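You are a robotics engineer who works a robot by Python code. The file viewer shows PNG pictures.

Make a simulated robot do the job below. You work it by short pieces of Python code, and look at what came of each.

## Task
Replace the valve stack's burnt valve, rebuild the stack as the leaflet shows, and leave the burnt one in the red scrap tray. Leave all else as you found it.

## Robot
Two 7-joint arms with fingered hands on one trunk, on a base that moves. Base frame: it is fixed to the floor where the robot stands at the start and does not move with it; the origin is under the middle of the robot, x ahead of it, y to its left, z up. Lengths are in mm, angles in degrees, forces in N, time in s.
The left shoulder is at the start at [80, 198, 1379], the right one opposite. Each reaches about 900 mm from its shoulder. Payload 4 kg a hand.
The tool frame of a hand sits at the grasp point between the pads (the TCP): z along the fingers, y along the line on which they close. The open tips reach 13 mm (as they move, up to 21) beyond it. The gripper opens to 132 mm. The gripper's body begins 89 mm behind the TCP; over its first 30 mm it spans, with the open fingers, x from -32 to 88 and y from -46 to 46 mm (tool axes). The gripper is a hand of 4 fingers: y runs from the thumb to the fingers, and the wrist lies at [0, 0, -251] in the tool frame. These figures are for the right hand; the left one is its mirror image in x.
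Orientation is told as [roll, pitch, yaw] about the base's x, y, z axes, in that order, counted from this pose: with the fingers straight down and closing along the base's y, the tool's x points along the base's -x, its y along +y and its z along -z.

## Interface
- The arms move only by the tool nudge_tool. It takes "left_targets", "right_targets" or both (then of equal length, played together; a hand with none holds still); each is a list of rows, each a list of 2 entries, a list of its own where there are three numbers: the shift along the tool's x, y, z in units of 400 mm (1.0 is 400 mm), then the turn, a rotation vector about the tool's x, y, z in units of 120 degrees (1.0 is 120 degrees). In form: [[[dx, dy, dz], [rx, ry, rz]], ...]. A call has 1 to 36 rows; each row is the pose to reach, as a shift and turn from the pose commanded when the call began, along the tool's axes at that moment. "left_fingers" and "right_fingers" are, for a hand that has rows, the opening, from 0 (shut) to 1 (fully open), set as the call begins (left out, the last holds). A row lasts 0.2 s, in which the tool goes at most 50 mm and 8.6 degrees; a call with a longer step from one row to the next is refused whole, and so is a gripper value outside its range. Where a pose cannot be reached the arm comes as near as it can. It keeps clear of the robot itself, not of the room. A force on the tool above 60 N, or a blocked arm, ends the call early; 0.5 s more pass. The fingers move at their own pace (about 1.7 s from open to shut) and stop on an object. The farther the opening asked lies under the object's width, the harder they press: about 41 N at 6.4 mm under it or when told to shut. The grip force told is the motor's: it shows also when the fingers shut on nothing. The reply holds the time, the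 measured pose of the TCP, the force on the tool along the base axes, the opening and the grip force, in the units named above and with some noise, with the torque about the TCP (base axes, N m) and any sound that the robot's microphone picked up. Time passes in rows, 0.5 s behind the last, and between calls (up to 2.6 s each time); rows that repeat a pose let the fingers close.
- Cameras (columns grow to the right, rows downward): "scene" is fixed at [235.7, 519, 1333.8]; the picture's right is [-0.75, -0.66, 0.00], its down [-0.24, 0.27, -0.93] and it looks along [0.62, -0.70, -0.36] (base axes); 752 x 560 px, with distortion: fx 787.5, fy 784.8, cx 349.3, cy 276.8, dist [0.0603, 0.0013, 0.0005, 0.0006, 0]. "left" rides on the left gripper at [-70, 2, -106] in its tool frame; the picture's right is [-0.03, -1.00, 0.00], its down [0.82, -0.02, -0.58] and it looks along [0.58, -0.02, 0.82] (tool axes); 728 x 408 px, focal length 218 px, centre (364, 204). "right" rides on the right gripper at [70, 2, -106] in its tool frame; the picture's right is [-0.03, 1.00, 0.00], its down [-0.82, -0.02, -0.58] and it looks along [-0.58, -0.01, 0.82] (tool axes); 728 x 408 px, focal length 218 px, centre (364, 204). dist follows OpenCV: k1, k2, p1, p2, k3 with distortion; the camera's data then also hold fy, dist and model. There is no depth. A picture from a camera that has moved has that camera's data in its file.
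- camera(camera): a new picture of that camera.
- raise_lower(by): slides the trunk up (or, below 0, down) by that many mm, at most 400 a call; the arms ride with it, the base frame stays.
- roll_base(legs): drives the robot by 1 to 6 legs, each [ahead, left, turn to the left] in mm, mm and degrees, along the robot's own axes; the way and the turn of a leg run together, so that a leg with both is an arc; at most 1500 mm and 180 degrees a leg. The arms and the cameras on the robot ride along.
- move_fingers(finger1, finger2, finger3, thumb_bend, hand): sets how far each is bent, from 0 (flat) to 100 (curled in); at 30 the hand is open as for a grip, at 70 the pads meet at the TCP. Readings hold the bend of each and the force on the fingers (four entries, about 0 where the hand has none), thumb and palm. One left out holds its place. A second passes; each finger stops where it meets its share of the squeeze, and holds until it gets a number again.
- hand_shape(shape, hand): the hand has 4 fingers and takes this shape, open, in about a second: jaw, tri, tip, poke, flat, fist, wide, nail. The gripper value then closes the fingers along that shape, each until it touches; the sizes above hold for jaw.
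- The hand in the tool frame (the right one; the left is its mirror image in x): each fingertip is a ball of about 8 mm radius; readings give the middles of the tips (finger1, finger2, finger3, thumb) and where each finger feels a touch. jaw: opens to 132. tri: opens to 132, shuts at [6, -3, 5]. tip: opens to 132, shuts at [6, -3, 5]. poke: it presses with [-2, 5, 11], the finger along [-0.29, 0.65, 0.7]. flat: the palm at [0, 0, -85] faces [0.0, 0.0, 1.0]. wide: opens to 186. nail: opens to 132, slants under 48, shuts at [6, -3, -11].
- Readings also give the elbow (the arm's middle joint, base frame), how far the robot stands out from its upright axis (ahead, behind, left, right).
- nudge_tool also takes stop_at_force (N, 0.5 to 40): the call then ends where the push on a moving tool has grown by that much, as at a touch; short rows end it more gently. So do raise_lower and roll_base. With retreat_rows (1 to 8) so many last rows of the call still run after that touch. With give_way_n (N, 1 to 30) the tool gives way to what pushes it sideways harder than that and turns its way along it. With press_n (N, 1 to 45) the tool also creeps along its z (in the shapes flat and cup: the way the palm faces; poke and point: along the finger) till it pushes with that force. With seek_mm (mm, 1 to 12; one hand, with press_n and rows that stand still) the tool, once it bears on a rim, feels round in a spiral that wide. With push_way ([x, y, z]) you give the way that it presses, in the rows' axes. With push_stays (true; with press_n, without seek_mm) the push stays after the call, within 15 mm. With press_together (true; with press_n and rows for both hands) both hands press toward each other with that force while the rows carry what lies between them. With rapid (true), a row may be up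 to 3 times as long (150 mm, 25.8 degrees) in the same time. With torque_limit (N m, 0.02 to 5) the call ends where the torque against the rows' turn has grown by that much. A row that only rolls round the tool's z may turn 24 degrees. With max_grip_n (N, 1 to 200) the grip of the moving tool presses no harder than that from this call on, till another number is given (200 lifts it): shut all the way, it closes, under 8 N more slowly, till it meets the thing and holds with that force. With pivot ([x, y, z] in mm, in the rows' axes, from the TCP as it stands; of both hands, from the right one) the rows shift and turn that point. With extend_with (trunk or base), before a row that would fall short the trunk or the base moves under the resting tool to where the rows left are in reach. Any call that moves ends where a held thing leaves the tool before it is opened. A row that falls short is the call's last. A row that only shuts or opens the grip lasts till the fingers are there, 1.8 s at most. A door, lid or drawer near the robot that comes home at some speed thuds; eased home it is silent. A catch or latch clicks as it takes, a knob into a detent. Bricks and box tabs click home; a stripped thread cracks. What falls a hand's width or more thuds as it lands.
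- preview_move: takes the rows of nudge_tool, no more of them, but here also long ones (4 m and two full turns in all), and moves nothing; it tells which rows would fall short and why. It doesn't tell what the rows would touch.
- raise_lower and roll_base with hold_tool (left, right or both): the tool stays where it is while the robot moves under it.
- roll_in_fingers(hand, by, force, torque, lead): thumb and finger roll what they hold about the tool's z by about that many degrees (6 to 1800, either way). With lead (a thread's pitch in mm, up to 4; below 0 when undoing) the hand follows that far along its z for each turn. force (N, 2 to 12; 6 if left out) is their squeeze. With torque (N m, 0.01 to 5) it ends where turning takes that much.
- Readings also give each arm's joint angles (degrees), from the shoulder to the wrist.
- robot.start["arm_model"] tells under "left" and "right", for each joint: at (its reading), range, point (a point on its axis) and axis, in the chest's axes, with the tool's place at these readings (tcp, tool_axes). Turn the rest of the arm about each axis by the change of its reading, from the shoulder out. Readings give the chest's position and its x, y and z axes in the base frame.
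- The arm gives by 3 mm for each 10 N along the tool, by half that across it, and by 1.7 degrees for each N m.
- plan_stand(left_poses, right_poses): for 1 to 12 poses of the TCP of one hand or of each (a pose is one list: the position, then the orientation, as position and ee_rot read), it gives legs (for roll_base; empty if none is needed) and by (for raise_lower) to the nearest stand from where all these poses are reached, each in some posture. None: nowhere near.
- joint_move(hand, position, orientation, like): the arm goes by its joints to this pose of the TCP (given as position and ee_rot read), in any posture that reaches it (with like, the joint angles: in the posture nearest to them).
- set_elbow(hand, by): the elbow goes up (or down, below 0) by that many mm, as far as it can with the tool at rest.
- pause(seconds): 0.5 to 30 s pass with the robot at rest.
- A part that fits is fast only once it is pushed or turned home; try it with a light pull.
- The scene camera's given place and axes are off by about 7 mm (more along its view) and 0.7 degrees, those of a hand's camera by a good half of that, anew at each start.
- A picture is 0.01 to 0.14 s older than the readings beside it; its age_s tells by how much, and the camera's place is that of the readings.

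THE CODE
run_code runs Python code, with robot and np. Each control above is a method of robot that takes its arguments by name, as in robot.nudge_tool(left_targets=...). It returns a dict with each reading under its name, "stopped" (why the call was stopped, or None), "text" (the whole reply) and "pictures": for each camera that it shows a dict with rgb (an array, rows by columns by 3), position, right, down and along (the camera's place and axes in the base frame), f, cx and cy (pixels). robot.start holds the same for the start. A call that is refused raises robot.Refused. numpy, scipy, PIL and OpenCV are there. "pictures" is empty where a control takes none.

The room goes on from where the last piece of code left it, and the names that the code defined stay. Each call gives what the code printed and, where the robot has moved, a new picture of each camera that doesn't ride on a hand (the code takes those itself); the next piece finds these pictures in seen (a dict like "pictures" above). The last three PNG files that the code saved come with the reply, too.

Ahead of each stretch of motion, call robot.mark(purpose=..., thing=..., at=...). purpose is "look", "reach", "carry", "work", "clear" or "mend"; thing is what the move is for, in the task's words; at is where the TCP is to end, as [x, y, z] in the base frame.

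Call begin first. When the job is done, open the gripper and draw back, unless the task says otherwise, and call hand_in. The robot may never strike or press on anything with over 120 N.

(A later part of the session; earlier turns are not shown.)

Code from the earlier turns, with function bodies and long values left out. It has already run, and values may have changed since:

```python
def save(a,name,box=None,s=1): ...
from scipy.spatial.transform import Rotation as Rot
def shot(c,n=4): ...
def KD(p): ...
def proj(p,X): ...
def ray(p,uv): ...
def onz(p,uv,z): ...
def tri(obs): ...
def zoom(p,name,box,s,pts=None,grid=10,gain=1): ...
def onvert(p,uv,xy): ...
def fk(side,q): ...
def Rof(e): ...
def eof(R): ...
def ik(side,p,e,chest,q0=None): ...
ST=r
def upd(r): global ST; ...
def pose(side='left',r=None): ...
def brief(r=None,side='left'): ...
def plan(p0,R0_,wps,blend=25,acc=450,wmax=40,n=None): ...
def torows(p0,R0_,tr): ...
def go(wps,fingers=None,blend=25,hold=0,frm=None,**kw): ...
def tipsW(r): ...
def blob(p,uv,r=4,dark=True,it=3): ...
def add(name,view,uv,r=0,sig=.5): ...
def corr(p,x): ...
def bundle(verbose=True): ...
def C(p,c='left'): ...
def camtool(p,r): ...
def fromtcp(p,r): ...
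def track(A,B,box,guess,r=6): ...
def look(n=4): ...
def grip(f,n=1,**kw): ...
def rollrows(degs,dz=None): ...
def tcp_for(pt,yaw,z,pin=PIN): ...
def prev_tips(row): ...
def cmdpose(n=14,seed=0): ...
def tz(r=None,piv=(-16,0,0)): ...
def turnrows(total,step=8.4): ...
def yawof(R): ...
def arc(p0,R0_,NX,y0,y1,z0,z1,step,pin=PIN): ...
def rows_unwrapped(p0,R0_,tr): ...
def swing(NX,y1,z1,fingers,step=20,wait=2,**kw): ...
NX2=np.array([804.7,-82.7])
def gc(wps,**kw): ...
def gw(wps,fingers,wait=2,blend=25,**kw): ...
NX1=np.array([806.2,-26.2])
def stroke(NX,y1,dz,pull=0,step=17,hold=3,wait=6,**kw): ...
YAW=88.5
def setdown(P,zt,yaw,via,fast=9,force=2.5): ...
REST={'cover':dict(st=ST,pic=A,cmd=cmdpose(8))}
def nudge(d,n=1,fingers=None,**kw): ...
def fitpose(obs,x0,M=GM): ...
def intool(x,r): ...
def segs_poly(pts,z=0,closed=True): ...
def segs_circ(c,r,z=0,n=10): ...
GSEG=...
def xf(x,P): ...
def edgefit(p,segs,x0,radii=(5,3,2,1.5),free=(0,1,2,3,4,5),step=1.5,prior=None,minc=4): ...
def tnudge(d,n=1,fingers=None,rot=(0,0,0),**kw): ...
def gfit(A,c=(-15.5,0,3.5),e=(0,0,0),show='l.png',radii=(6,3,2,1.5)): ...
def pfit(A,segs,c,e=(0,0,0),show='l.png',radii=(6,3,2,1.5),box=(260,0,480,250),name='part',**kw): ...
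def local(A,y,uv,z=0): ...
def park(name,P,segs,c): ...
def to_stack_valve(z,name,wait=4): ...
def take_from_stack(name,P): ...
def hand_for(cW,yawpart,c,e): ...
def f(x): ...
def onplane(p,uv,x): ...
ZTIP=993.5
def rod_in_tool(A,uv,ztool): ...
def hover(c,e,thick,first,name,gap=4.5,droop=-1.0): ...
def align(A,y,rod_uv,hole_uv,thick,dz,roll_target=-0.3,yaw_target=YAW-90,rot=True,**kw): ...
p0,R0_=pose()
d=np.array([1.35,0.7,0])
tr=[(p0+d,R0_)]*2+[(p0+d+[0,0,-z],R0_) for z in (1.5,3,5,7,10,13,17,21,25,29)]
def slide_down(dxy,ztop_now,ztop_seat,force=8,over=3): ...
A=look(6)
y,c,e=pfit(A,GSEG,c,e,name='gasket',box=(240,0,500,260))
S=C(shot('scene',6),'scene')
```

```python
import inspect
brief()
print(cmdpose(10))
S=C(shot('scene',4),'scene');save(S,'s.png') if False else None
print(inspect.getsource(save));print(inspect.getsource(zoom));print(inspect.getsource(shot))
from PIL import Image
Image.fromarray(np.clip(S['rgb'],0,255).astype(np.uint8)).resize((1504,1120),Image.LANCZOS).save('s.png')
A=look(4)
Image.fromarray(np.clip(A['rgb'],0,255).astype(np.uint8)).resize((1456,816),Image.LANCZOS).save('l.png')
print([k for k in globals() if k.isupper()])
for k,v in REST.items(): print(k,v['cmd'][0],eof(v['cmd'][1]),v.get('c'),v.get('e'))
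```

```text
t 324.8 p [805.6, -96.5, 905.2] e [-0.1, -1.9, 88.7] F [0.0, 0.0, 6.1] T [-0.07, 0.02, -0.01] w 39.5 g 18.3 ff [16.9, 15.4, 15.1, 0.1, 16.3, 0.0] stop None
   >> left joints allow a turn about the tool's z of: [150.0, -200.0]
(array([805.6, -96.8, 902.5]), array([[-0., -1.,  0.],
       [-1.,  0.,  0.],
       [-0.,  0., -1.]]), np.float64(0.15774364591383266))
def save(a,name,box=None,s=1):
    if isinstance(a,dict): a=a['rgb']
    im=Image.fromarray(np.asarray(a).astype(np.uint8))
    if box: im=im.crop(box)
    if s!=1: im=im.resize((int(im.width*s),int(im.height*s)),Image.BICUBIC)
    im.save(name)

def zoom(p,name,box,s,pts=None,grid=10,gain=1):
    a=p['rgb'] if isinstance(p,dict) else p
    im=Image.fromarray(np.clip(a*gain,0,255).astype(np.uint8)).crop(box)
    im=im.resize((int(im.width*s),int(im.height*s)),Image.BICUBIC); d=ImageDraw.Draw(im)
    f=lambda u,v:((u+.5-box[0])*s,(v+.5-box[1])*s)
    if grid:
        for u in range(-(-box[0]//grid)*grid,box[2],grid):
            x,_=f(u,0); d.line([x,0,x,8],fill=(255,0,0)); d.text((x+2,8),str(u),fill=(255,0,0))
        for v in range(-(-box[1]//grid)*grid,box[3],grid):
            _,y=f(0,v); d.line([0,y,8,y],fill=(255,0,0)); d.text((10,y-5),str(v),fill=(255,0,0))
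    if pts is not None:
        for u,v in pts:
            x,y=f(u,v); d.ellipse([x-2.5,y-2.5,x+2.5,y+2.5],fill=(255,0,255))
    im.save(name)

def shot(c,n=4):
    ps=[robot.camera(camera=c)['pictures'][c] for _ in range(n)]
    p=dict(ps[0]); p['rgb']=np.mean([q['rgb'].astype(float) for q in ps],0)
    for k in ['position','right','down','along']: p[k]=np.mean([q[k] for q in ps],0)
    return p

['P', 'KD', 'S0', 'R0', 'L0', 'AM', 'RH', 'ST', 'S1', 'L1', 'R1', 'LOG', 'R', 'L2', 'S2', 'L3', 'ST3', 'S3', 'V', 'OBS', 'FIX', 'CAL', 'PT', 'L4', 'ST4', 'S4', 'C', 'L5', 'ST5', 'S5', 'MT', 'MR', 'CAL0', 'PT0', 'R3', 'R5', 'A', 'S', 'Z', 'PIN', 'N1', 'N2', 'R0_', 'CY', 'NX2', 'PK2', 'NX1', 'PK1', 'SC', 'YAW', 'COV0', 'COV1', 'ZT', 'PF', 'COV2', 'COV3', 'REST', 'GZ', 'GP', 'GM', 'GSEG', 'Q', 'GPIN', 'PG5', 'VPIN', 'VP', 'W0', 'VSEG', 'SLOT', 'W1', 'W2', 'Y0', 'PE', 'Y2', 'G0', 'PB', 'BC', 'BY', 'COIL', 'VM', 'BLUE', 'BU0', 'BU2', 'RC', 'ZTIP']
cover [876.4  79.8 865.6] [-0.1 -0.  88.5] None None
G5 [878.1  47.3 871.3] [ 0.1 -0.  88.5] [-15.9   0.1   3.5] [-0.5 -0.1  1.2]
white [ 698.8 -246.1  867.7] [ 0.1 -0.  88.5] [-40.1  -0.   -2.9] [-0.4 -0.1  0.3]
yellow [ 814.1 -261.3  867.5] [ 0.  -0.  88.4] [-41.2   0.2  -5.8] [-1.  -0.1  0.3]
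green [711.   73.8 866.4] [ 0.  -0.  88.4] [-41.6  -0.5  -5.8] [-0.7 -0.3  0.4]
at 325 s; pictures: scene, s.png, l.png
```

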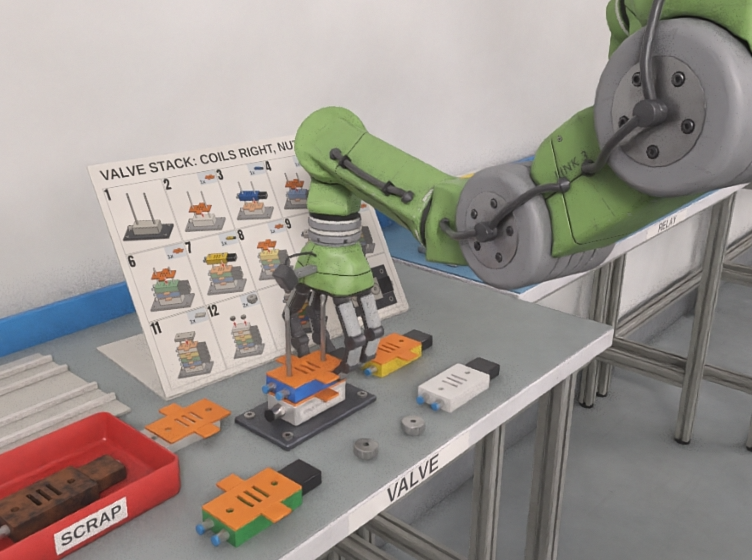

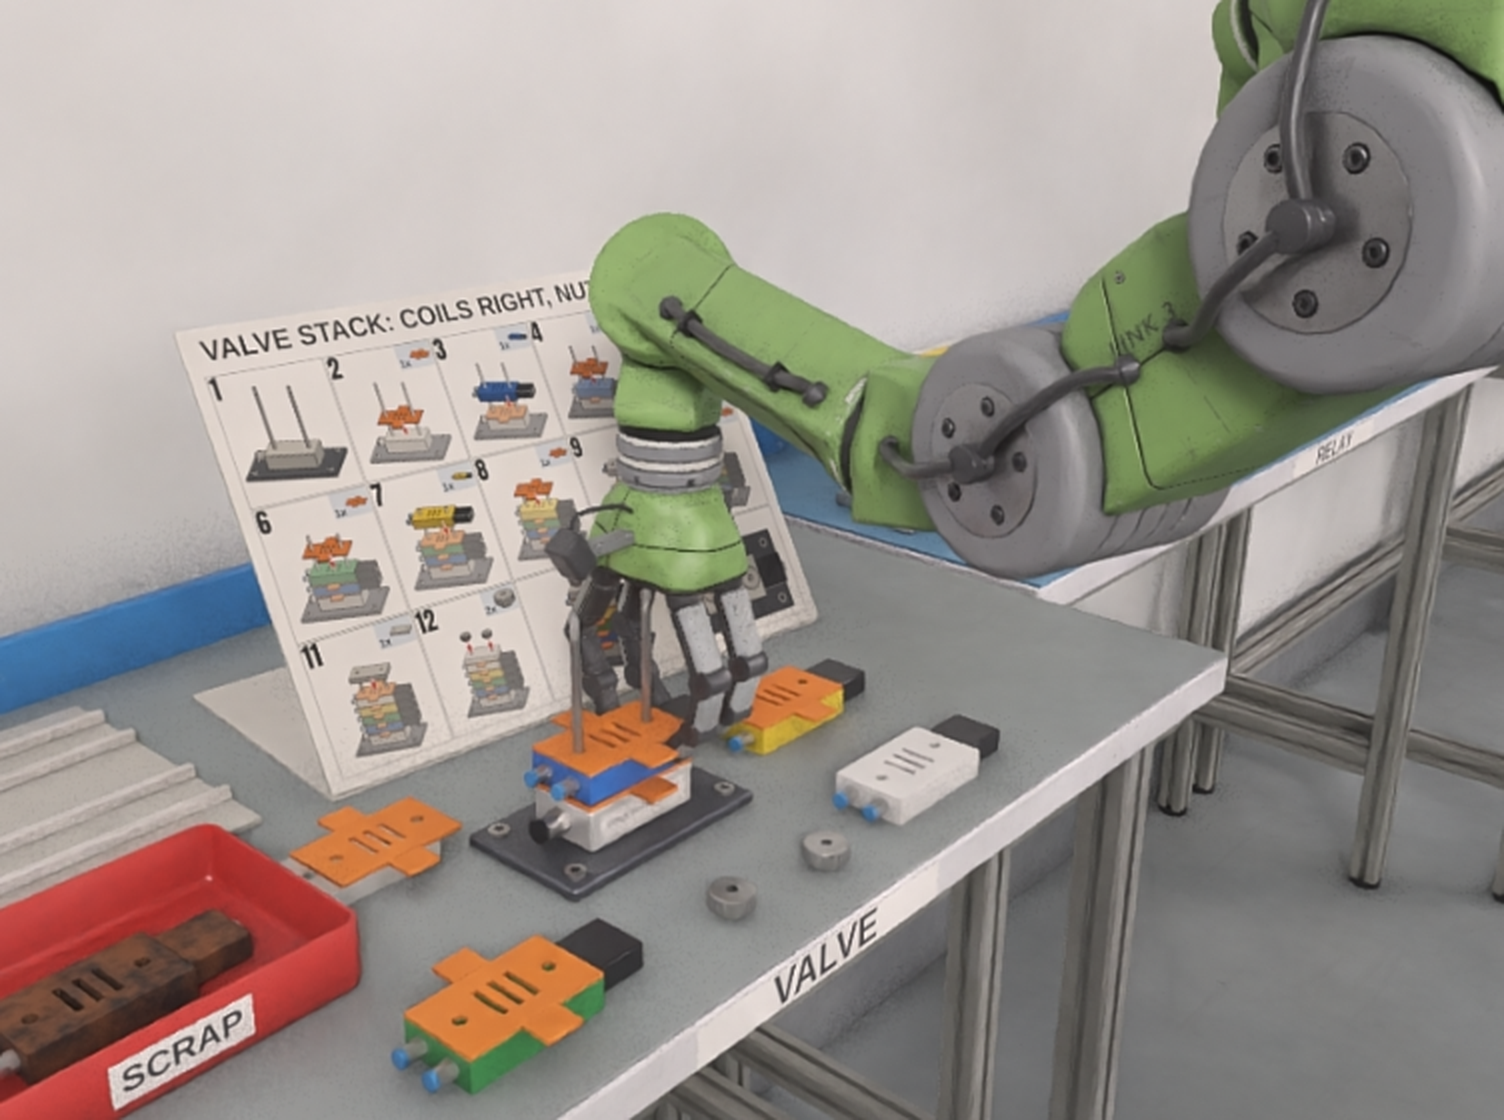

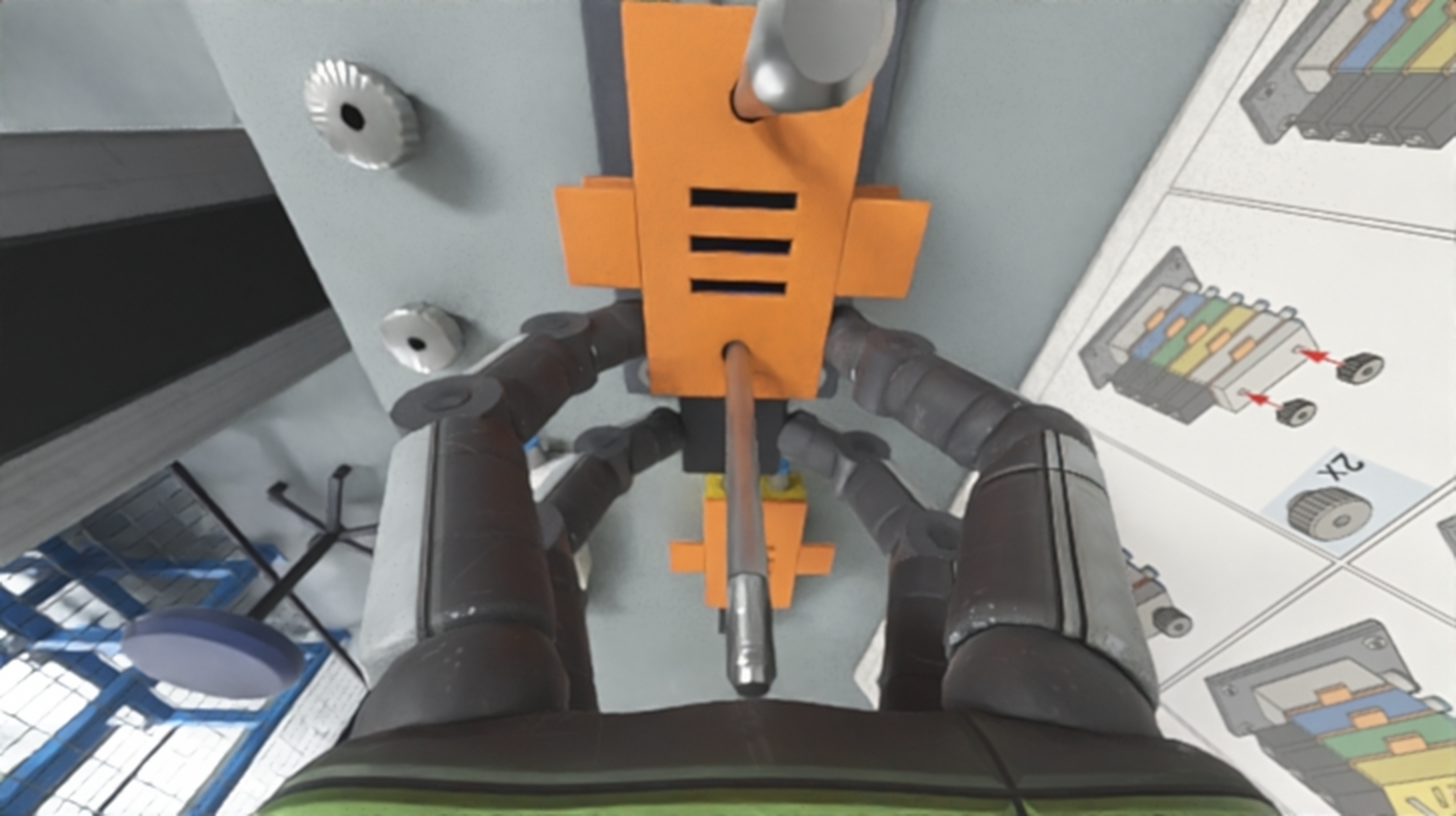

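```python
y,c,e=gfit(A,(-41,0,-3),(-1,0,0))
zoom(S,'s.png',(220,320,400,460),7,grid=0)
```

```text
gasket in tool [-42.5   0.8  -2.3] [-1.3 -0.1 -0.4] base [805.8 -54.1 909.    0.6  -0.2  -1.8] {'n': 167, 'N': 202, 'med': 0.14754498386781892}
at 325 s; pictures: l.png, s.png
```

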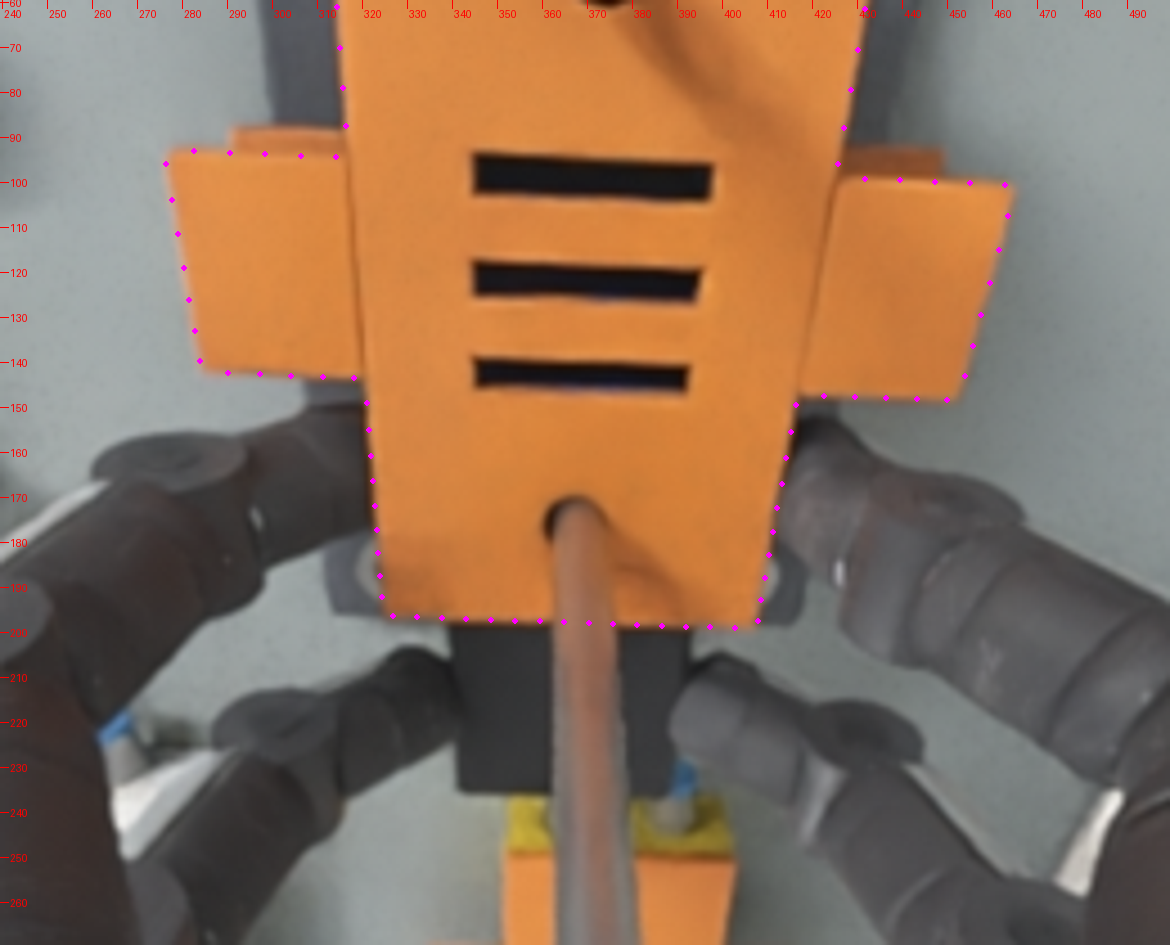

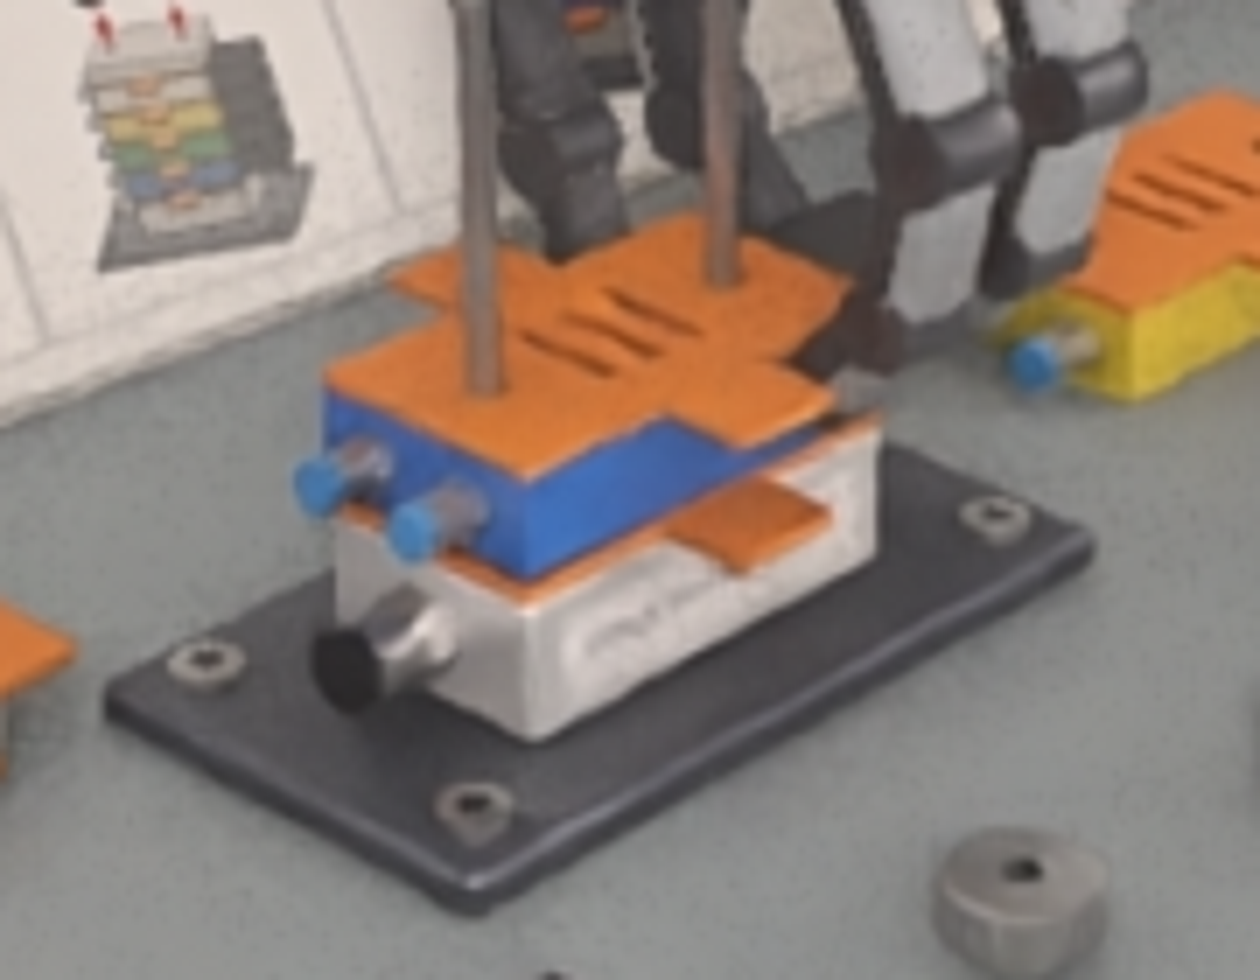

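```python
robot.mark(purpose='clear',thing='blue valve',at=[805.6,-96.8,904.5])
nudge([0,0,2.2],3,fingers=63/132)
tg=REST['green']['cmd'][0].copy();tg[2]=868.0
robot.mark(purpose='reach',thing='green valve',at=tg.tolist())
p0,R0_,_=cmdpose(8)
wps=[([p0[0],p0[1],950],[0,0,YAW],150),([808.5,28,945],None,200),([tg[0],tg[1],915],None,200),(tg,None,80)]
tr=plan(p0,R0_,wps,[15,30,22],wmax=42)
print(len(tr));print(np.array([p for p,R in tr]).round(0).tolist())
t=robot.preview_move(left_targets=torows(p0,R0_,tr))['text'];print(t.split('\n')[0])
assert 'fall short' not in t
upd(robot.nudge_tool(left_targets=torows(p0,R0_,tr)));brief()
A=look(4);y,c,e=gfit(A,(-41.6,0,-4.2),(0,0,0));print(ST['left_fingertips'])
```

```text
t 325.9 p [805.0, -97.1, 904.6] e [0.0, -2.0, 88.6] F [0.7, -0.9, 0.6] T [0.01, 0.0, 0.0] w 59.7 g 0.0 ff [0.1, 0.0, 0.0, 0.0, 0.0, 0.1] stop None
   >> left joints allow a turn about the tool's z of: [150.0, -200.0]
[[-18.0, 40.3, 5.1], [18.7, 35.7, 5.1], [18.1, -35.2, 4.9], [-17.8, -37.4, 3.7]] None
12
[[806.0, -96.0, 914.0], [806.0, -96.0, 939.0], [807.0, -69.0, 949.0], [807.0, -32.0, 947.0], [808.0, 6.0, 946.0], [789.0, 37.0, 939.0], [756.0, 53.0, 929.0], [726.0, 67.0, 920.0], [714.0, 73.0, 907.0], [711.0, 74.0, 893.0], [711.0, 74.0, 877.0], [711.0, 74.0, 868.0]]
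every row is in reach
t 328.7 p [709.6, 74.3, 868.3] e [0.2, -0.1, 88.7] F [-0.6, -0.3, -0.1] T [0.01, -0.05, -0.02] w 62.6 g 0.0 ff [0.0, 0.0, 0.0, 0.1, 0.1, 0.0] stop None
   >> left joints allow a turn about the tool's z of: [120.0, -220.0]
gasket in tool [-42.4  -0.9  -4. ] [-0.6 -0.2  0.4] base [711.5 116.7 872.4  -0.5  -0.   -0.9] {'n': 186, 'N': 202, 'med': 0.12331685204795317}
[[-18.0, 40.3, 5.1], [18.1, 38.6, 4.6], [18.3, -39.2, 5.8], [-17.5, -39.9, 5.6]]
at 329 s; pictures: scene, l.png
```

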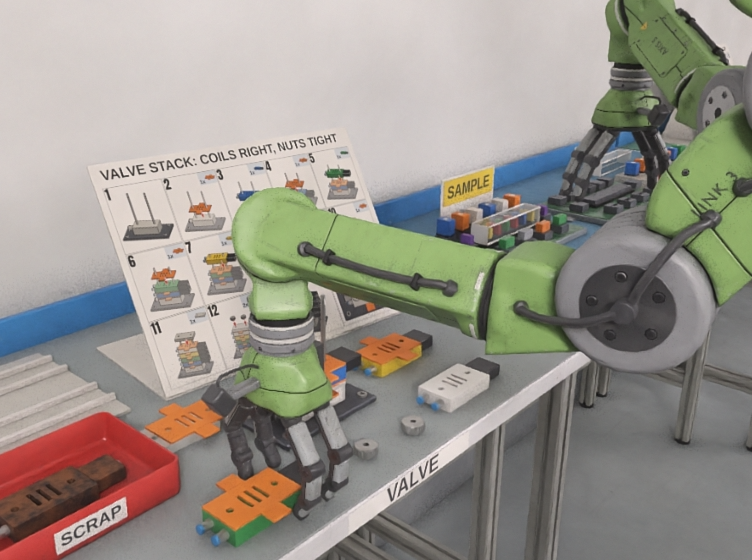

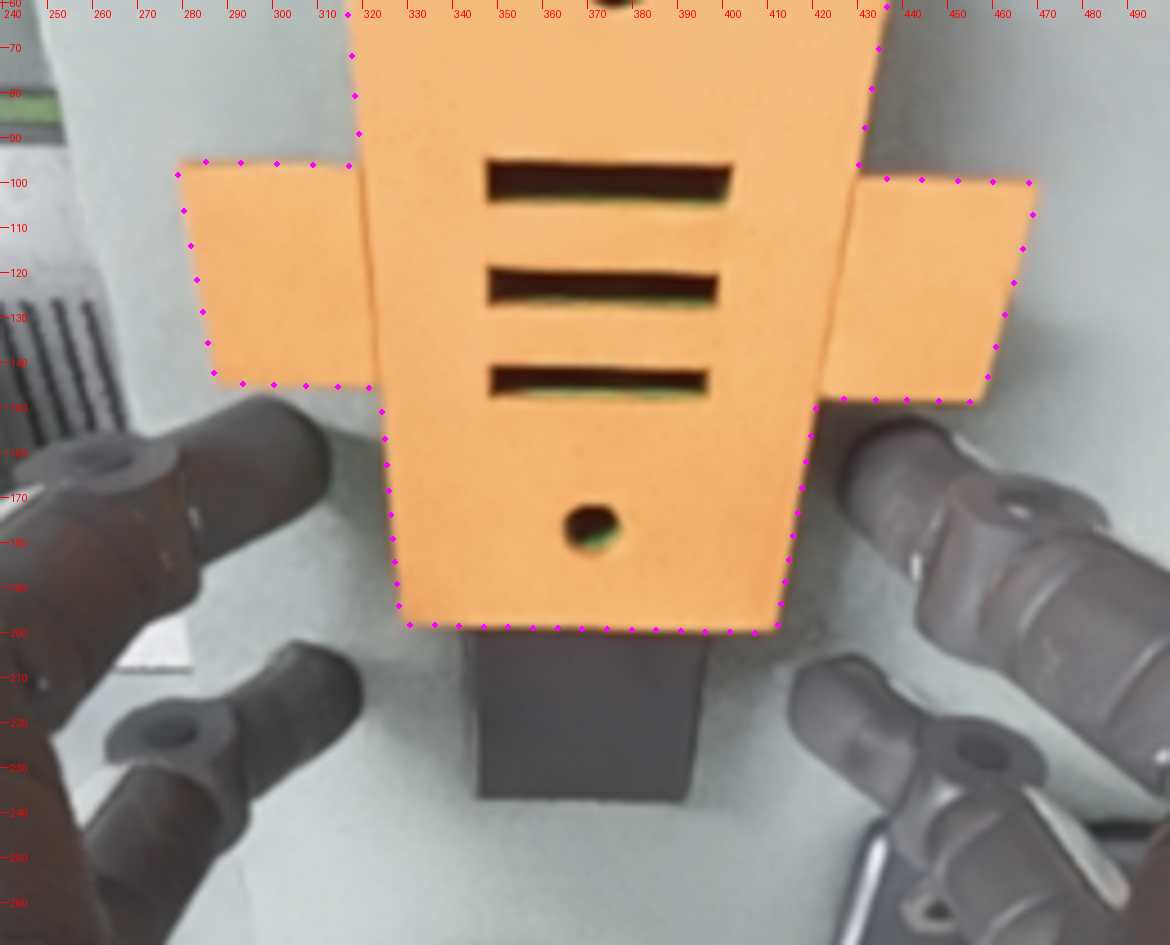

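```python
grip(0,4,max_grip_n=18)
A=look(4);y,c,e=gfit(A,c,e)
zoom(A,'h.png',(350,28,398,76),16,grid=4)
```

```text
t 330.6 p [709.7, 74.4, 868.4] e [0.1, -0.2, 88.7] F [-0.5, -0.7, 0.7] T [0.02, 0.0, 0.0] w 38.8 g 17.4 ff [15.8, 15.8, 15.2, 0.0, 16.2, 0.0] stop None
   >> left joints allow a turn about the tool's z of: [120.0, -220.0]
[[-18.1, 29.6, 4.8], [17.8, 22.0, 5.0], [18.2, -21.7, 4.9], [-17.6, -29.1, 4.5]]
gasket in tool [-42.5  -0.4  -4.2] [-0.9 -0.2  0.1] base [711.  116.9 872.8  -0.7  -0.1  -1.2] {'n': 184, 'N': 202, 'med': 0.12860324940276663}
at 331 s; pictures: scene, l.png, h.png
```

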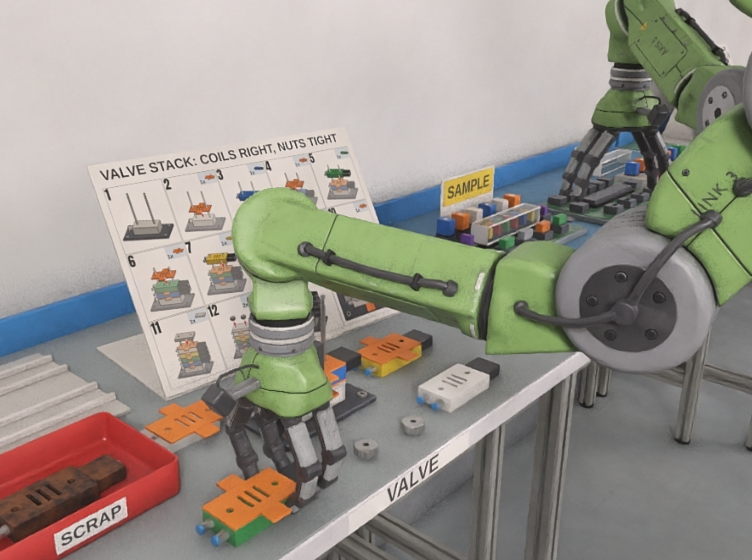

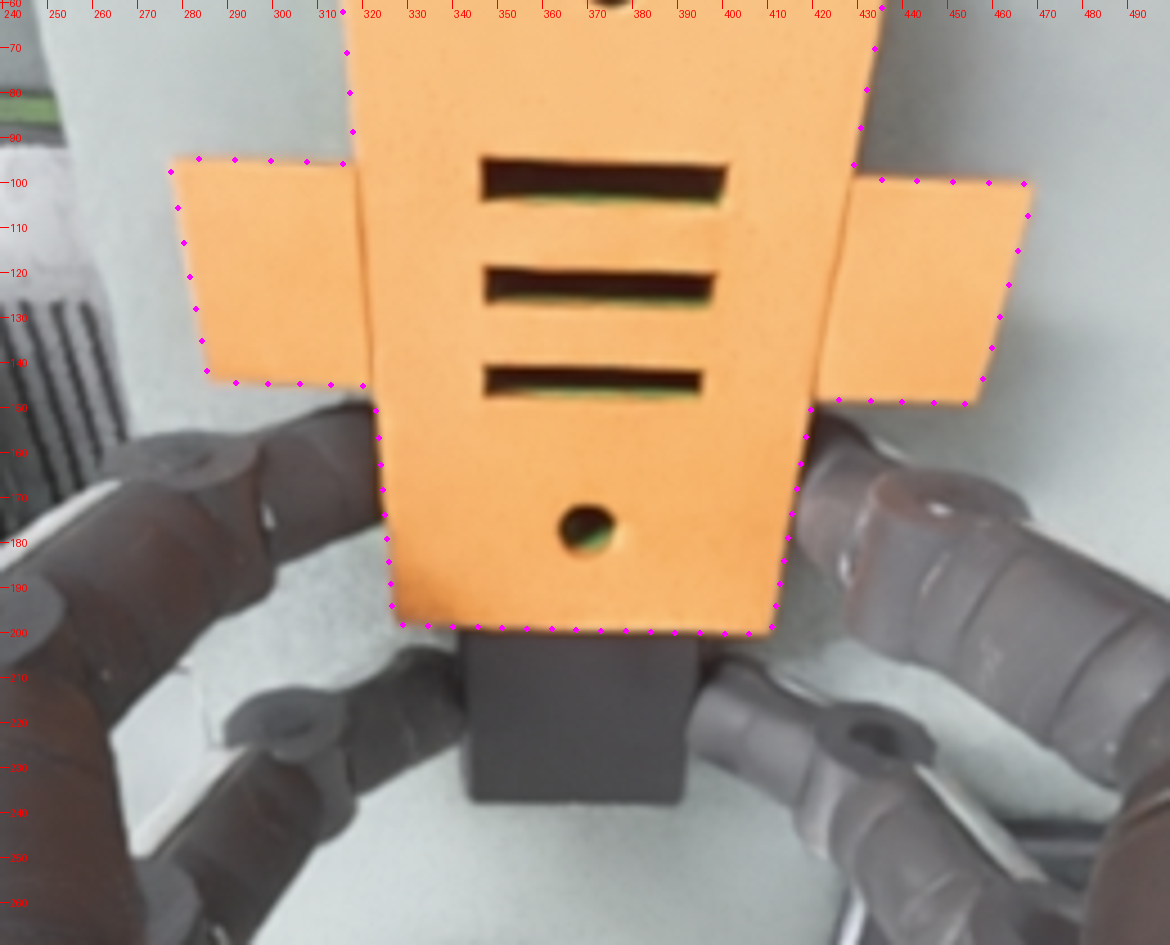

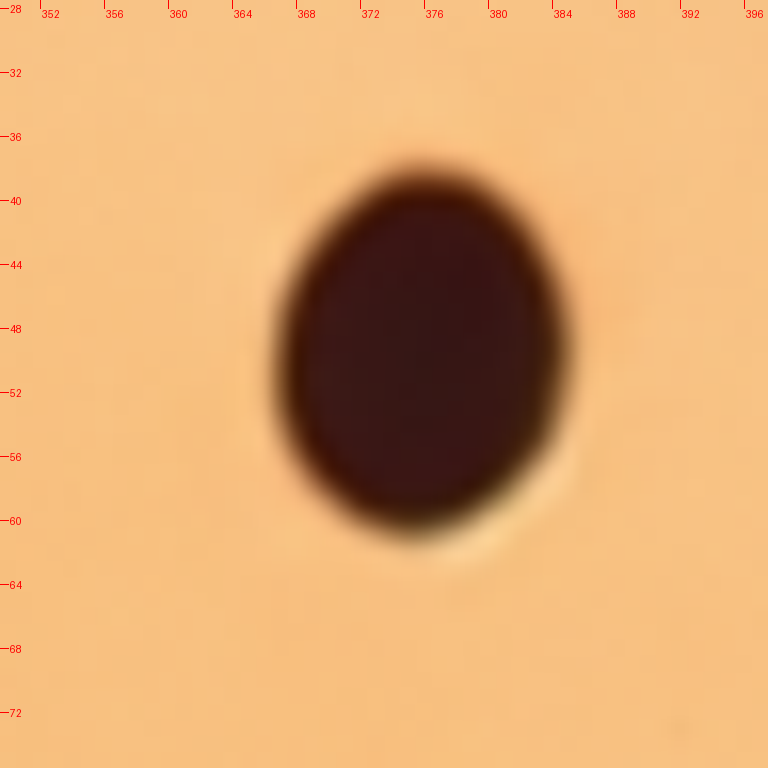

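```python
first=lambda p0,pt,Rt:[(p0+[0,0,22],None,90),([738,18,1028],Rt,200)]
hover(np.array([-42.8,-0.2,-3.6]),e,21.1,first,'green valve',gap=4.5,droop=-1.6)
A=look(6);y,c,e=gfit(A,(-42.5,-0.4,-3.6),(-1.6,0,0))
print(cmdpose(10)[0])
zoom(A,'h.png',(350,28,398,76),16,grid=4)
for nx in (NX1,NX2): print(proj(A,np.array([[nx[0],nx[1],ZTIP]])))
```

```text
12 every row is in reach
t 333.5 p [803.6, -95.5, 1015.5] e [0.2, -1.6, 88.4] F [-0.3, 0.2, -1.9] T [-0.08, -0.01, 0.0] w 39.0 g 18.5 ff [15.8, 16.1, 15.7, 0.1, 16.1, 0.0] stop None
   >> left joints allow a turn about the tool's z of: [140.0, -230.0]
gasket in tool [-42.7  -0.5  -3.4] [-1.8  0.4  0. ] base [ 805.3  -52.9 1020.1   -0.2    0.6   -1.5] {'n': 184, 'N': 202, 'med': 0.12448005973778109}
[ 803.9  -97.  1014.5]
[[374.5  54.3]]
[[369.7 160.8]]
at 334 s; pictures: scene, l.png, h.png
```

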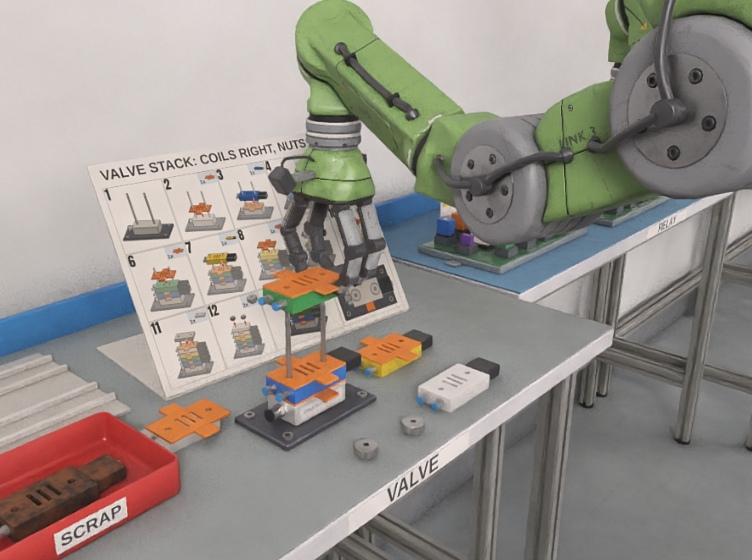

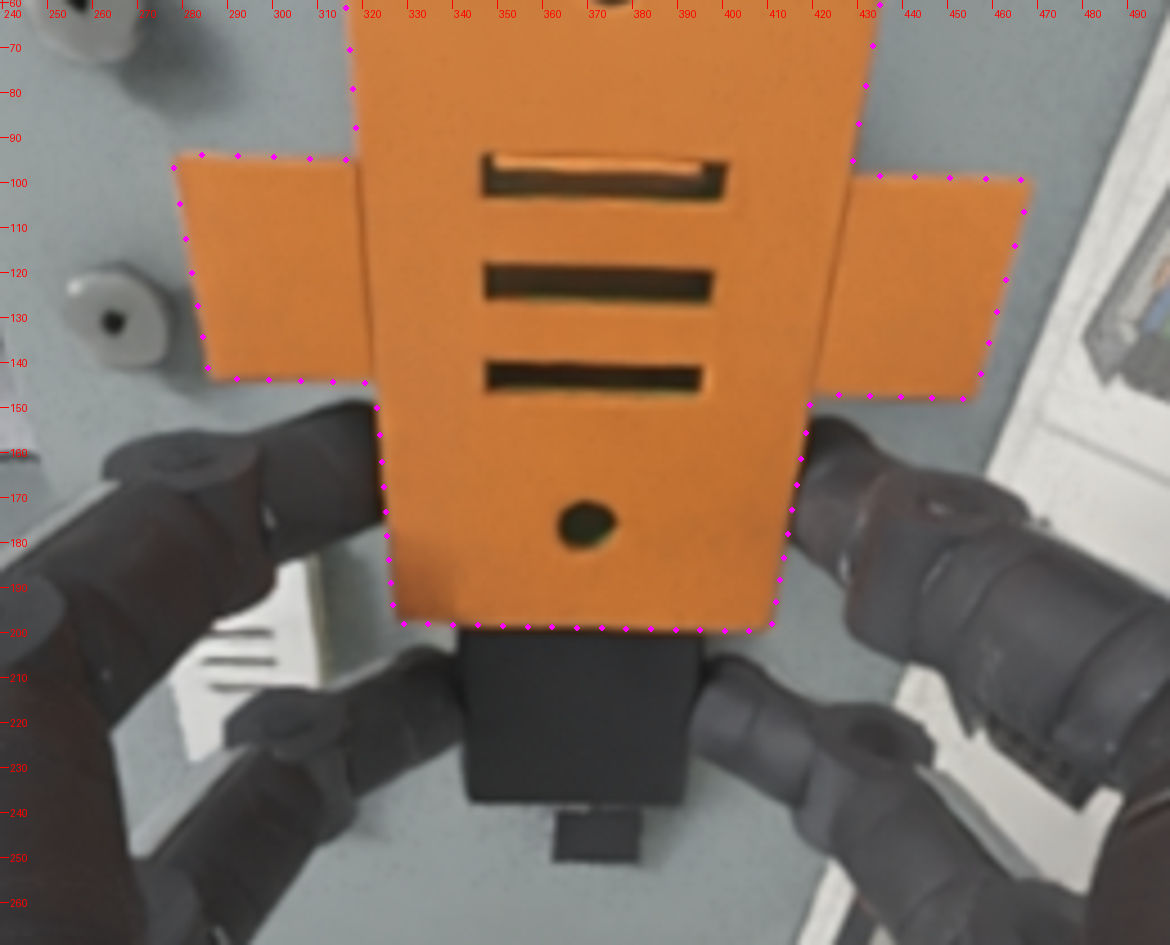

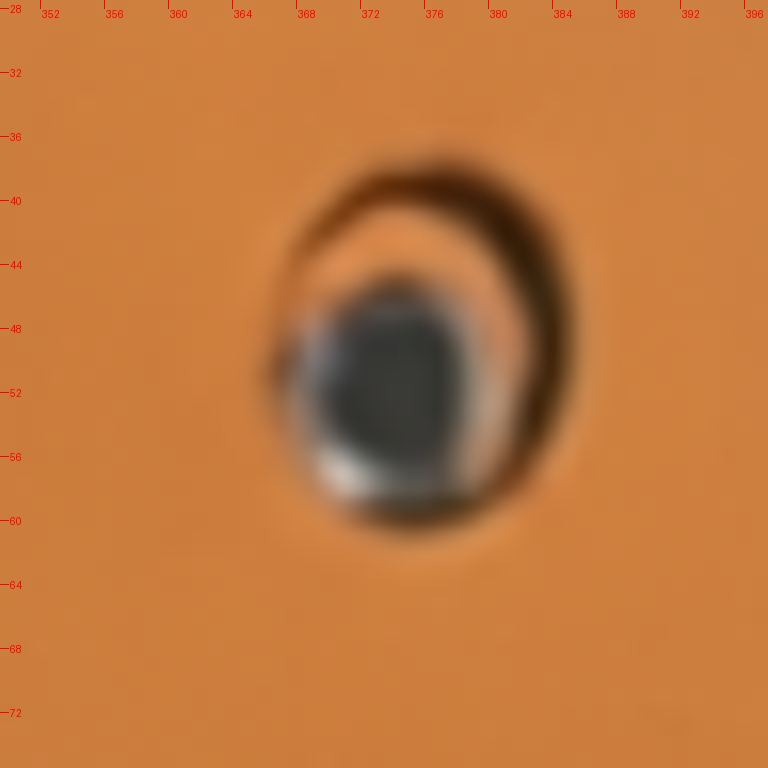

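```python
robot.mark(purpose='carry',thing='green valve',at=[803.7,-97.7,924.5])
slide_down((-0.2,-0.7),1019.8,929.2,force=5.5)
A=look(6);y,c,e=gfit(A,c,e)
S=C(shot('scene',4),'scene');zoom(S,'s.png',(220,260,400,460),5,grid=0)
```

```text
t 339.1 p [804.5, -97.7, 924.6] e [0.2, -1.6, 88.4] F [-0.6, -0.3, 0.0] T [-0.05, 0.0, -0.01] w 39.0 g 17.9 ff [16.7, 16.0, 15.9, 0.0, 16.8, 0.0] stop stopped in row 24 (left hand): the force on the tool changed by as much as was asked; the commanded pose now lies on the row's line, as far along as the tool got
   >> left joints allow a turn about the tool's z of: [150.0, -210.0]
   >> stopped in row 24 (left hand): the force on the tool changed by as much as was asked; the commanded pose now lies on the row's line, as far along as the tool got
gasket in tool [-43.   -0.4  -3.7] [-1.  -0.1  0.1] base [806.1 -54.8 929.5   0.6   0.1  -1.5] {'n': 170, 'N': 202, 'med': 0.1311823734244153}
at 339 s; pictures: scene, l.png, s.png
```

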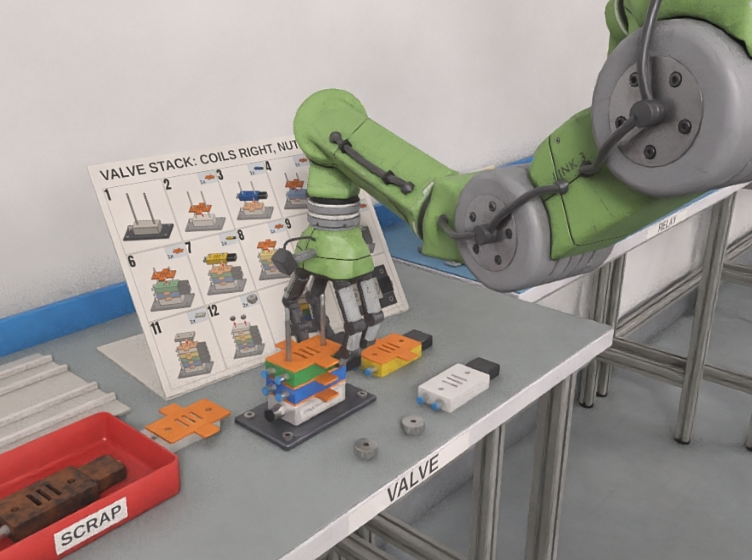

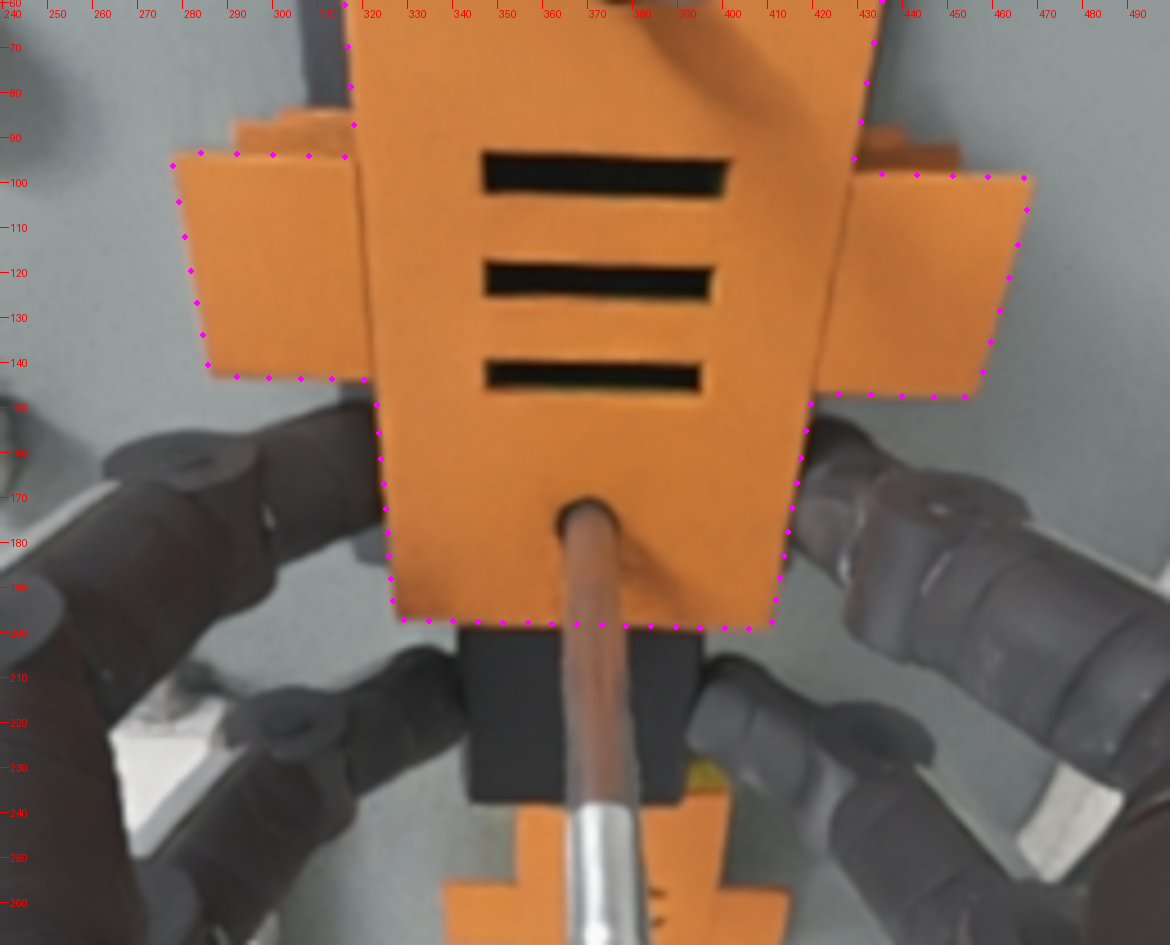

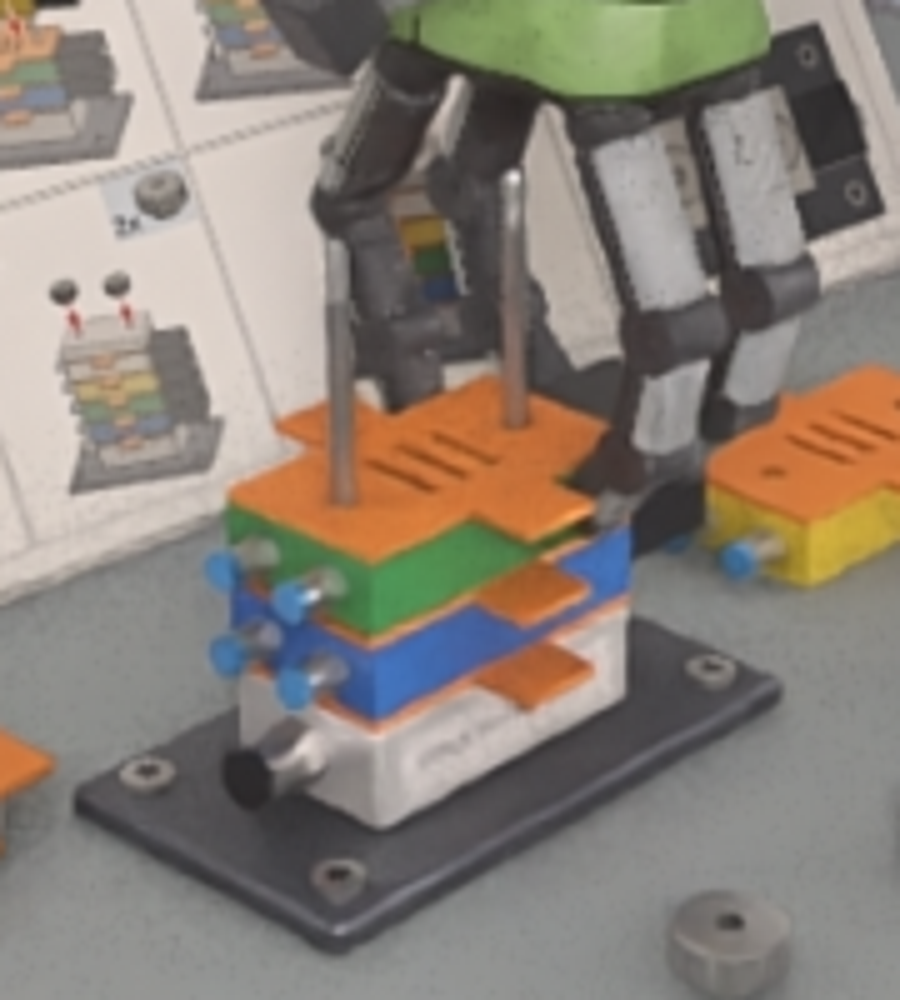

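```python
robot.mark(purpose='clear',thing='green valve',at=ST['left_position'])
grip(63/132,2)
tg=REST['yellow']['cmd'][0].copy();tg[2]=868.8
robot.mark(purpose='reach',thing='yellow valve',at=tg.tolist())
p0,R0_,_=cmdpose(8)
wps=[([p0[0]-.8,p0[1]-50,p0[2]+4],[0,0,YAW],150),([tg[0],tg[1],915],None,200),(tg,None,80)]
tr=plan(p0,R0_,wps,[20,22],wmax=42)
print(len(tr));print(np.array([p for p,R in tr]).round(0).tolist())
t=robot.preview_move(left_targets=torows(p0,R0_,tr))['text'];print(t.split('\n')[0])
assert 'fall short' not in t
upd(robot.nudge_tool(left_targets=torows(p0,R0_,tr)));brief()
A=look(4);y,c,e=gfit(A,(-41.2,0,-4.5),(0,0,0));print(ST['left_fingertips'])
```

```text
t 340.7 p [803.4, -97.3, 923.4] e [0.1, -1.6, 88.5] F [0.0, 0.1, -0.2] T [-0.01, -0.02, 0.0] w 63.0 g 0.0 ff [0.0, 0.0, 0.1, 0.1, 0.0, 0.0] stop None
   >> left joints allow a turn about the tool's z of: [150.0, -210.0]
[[-18.0, 38.9, 5.5], [18.0, 38.7, 6.2], [17.7, -39.4, 4.4], [-17.8, -40.0, 5.1]]
9
[[804.0, -108.0, 925.0], [803.0, -133.0, 927.0], [805.0, -164.0, 926.0], [808.0, -202.0, 922.0], [812.0, -238.0, 918.0], [814.0, -257.0, 909.0], [814.0, -261.0, 894.0], [814.0, -261.0, 878.0], [814.0, -261.0, 869.0]]
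every row is in reach
t 343.0 p [812.9, -261.5, 868.1] e [0.0, -0.3, 88.4] F [1.2, 0.4, 0.9] T [-0.03, 0.03, 0.03] w 62.8 g 0.0 ff [0.1, 0.0, 0.0, 0.1, 0.0, 0.0] stop None
   >> left joints allow a turn about the tool's z of: [170.0, -170.0]
gasket in tool [-41.5  -1.2  -3. ] [-0.7 -0.1  0.5] base [ 815.3 -220.1  871.3   -0.4   -0.1   -1.1] {'n': 202, 'N': 202, 'med': 0.12673272579162187}
[[-18.0, 38.9, 5.5], [18.0, 38.7, 6.2], [17.7, -39.4, 4.4], [-17.8, -40.0, 5.1]]
at 343 s; pictures: scene, l.png
```

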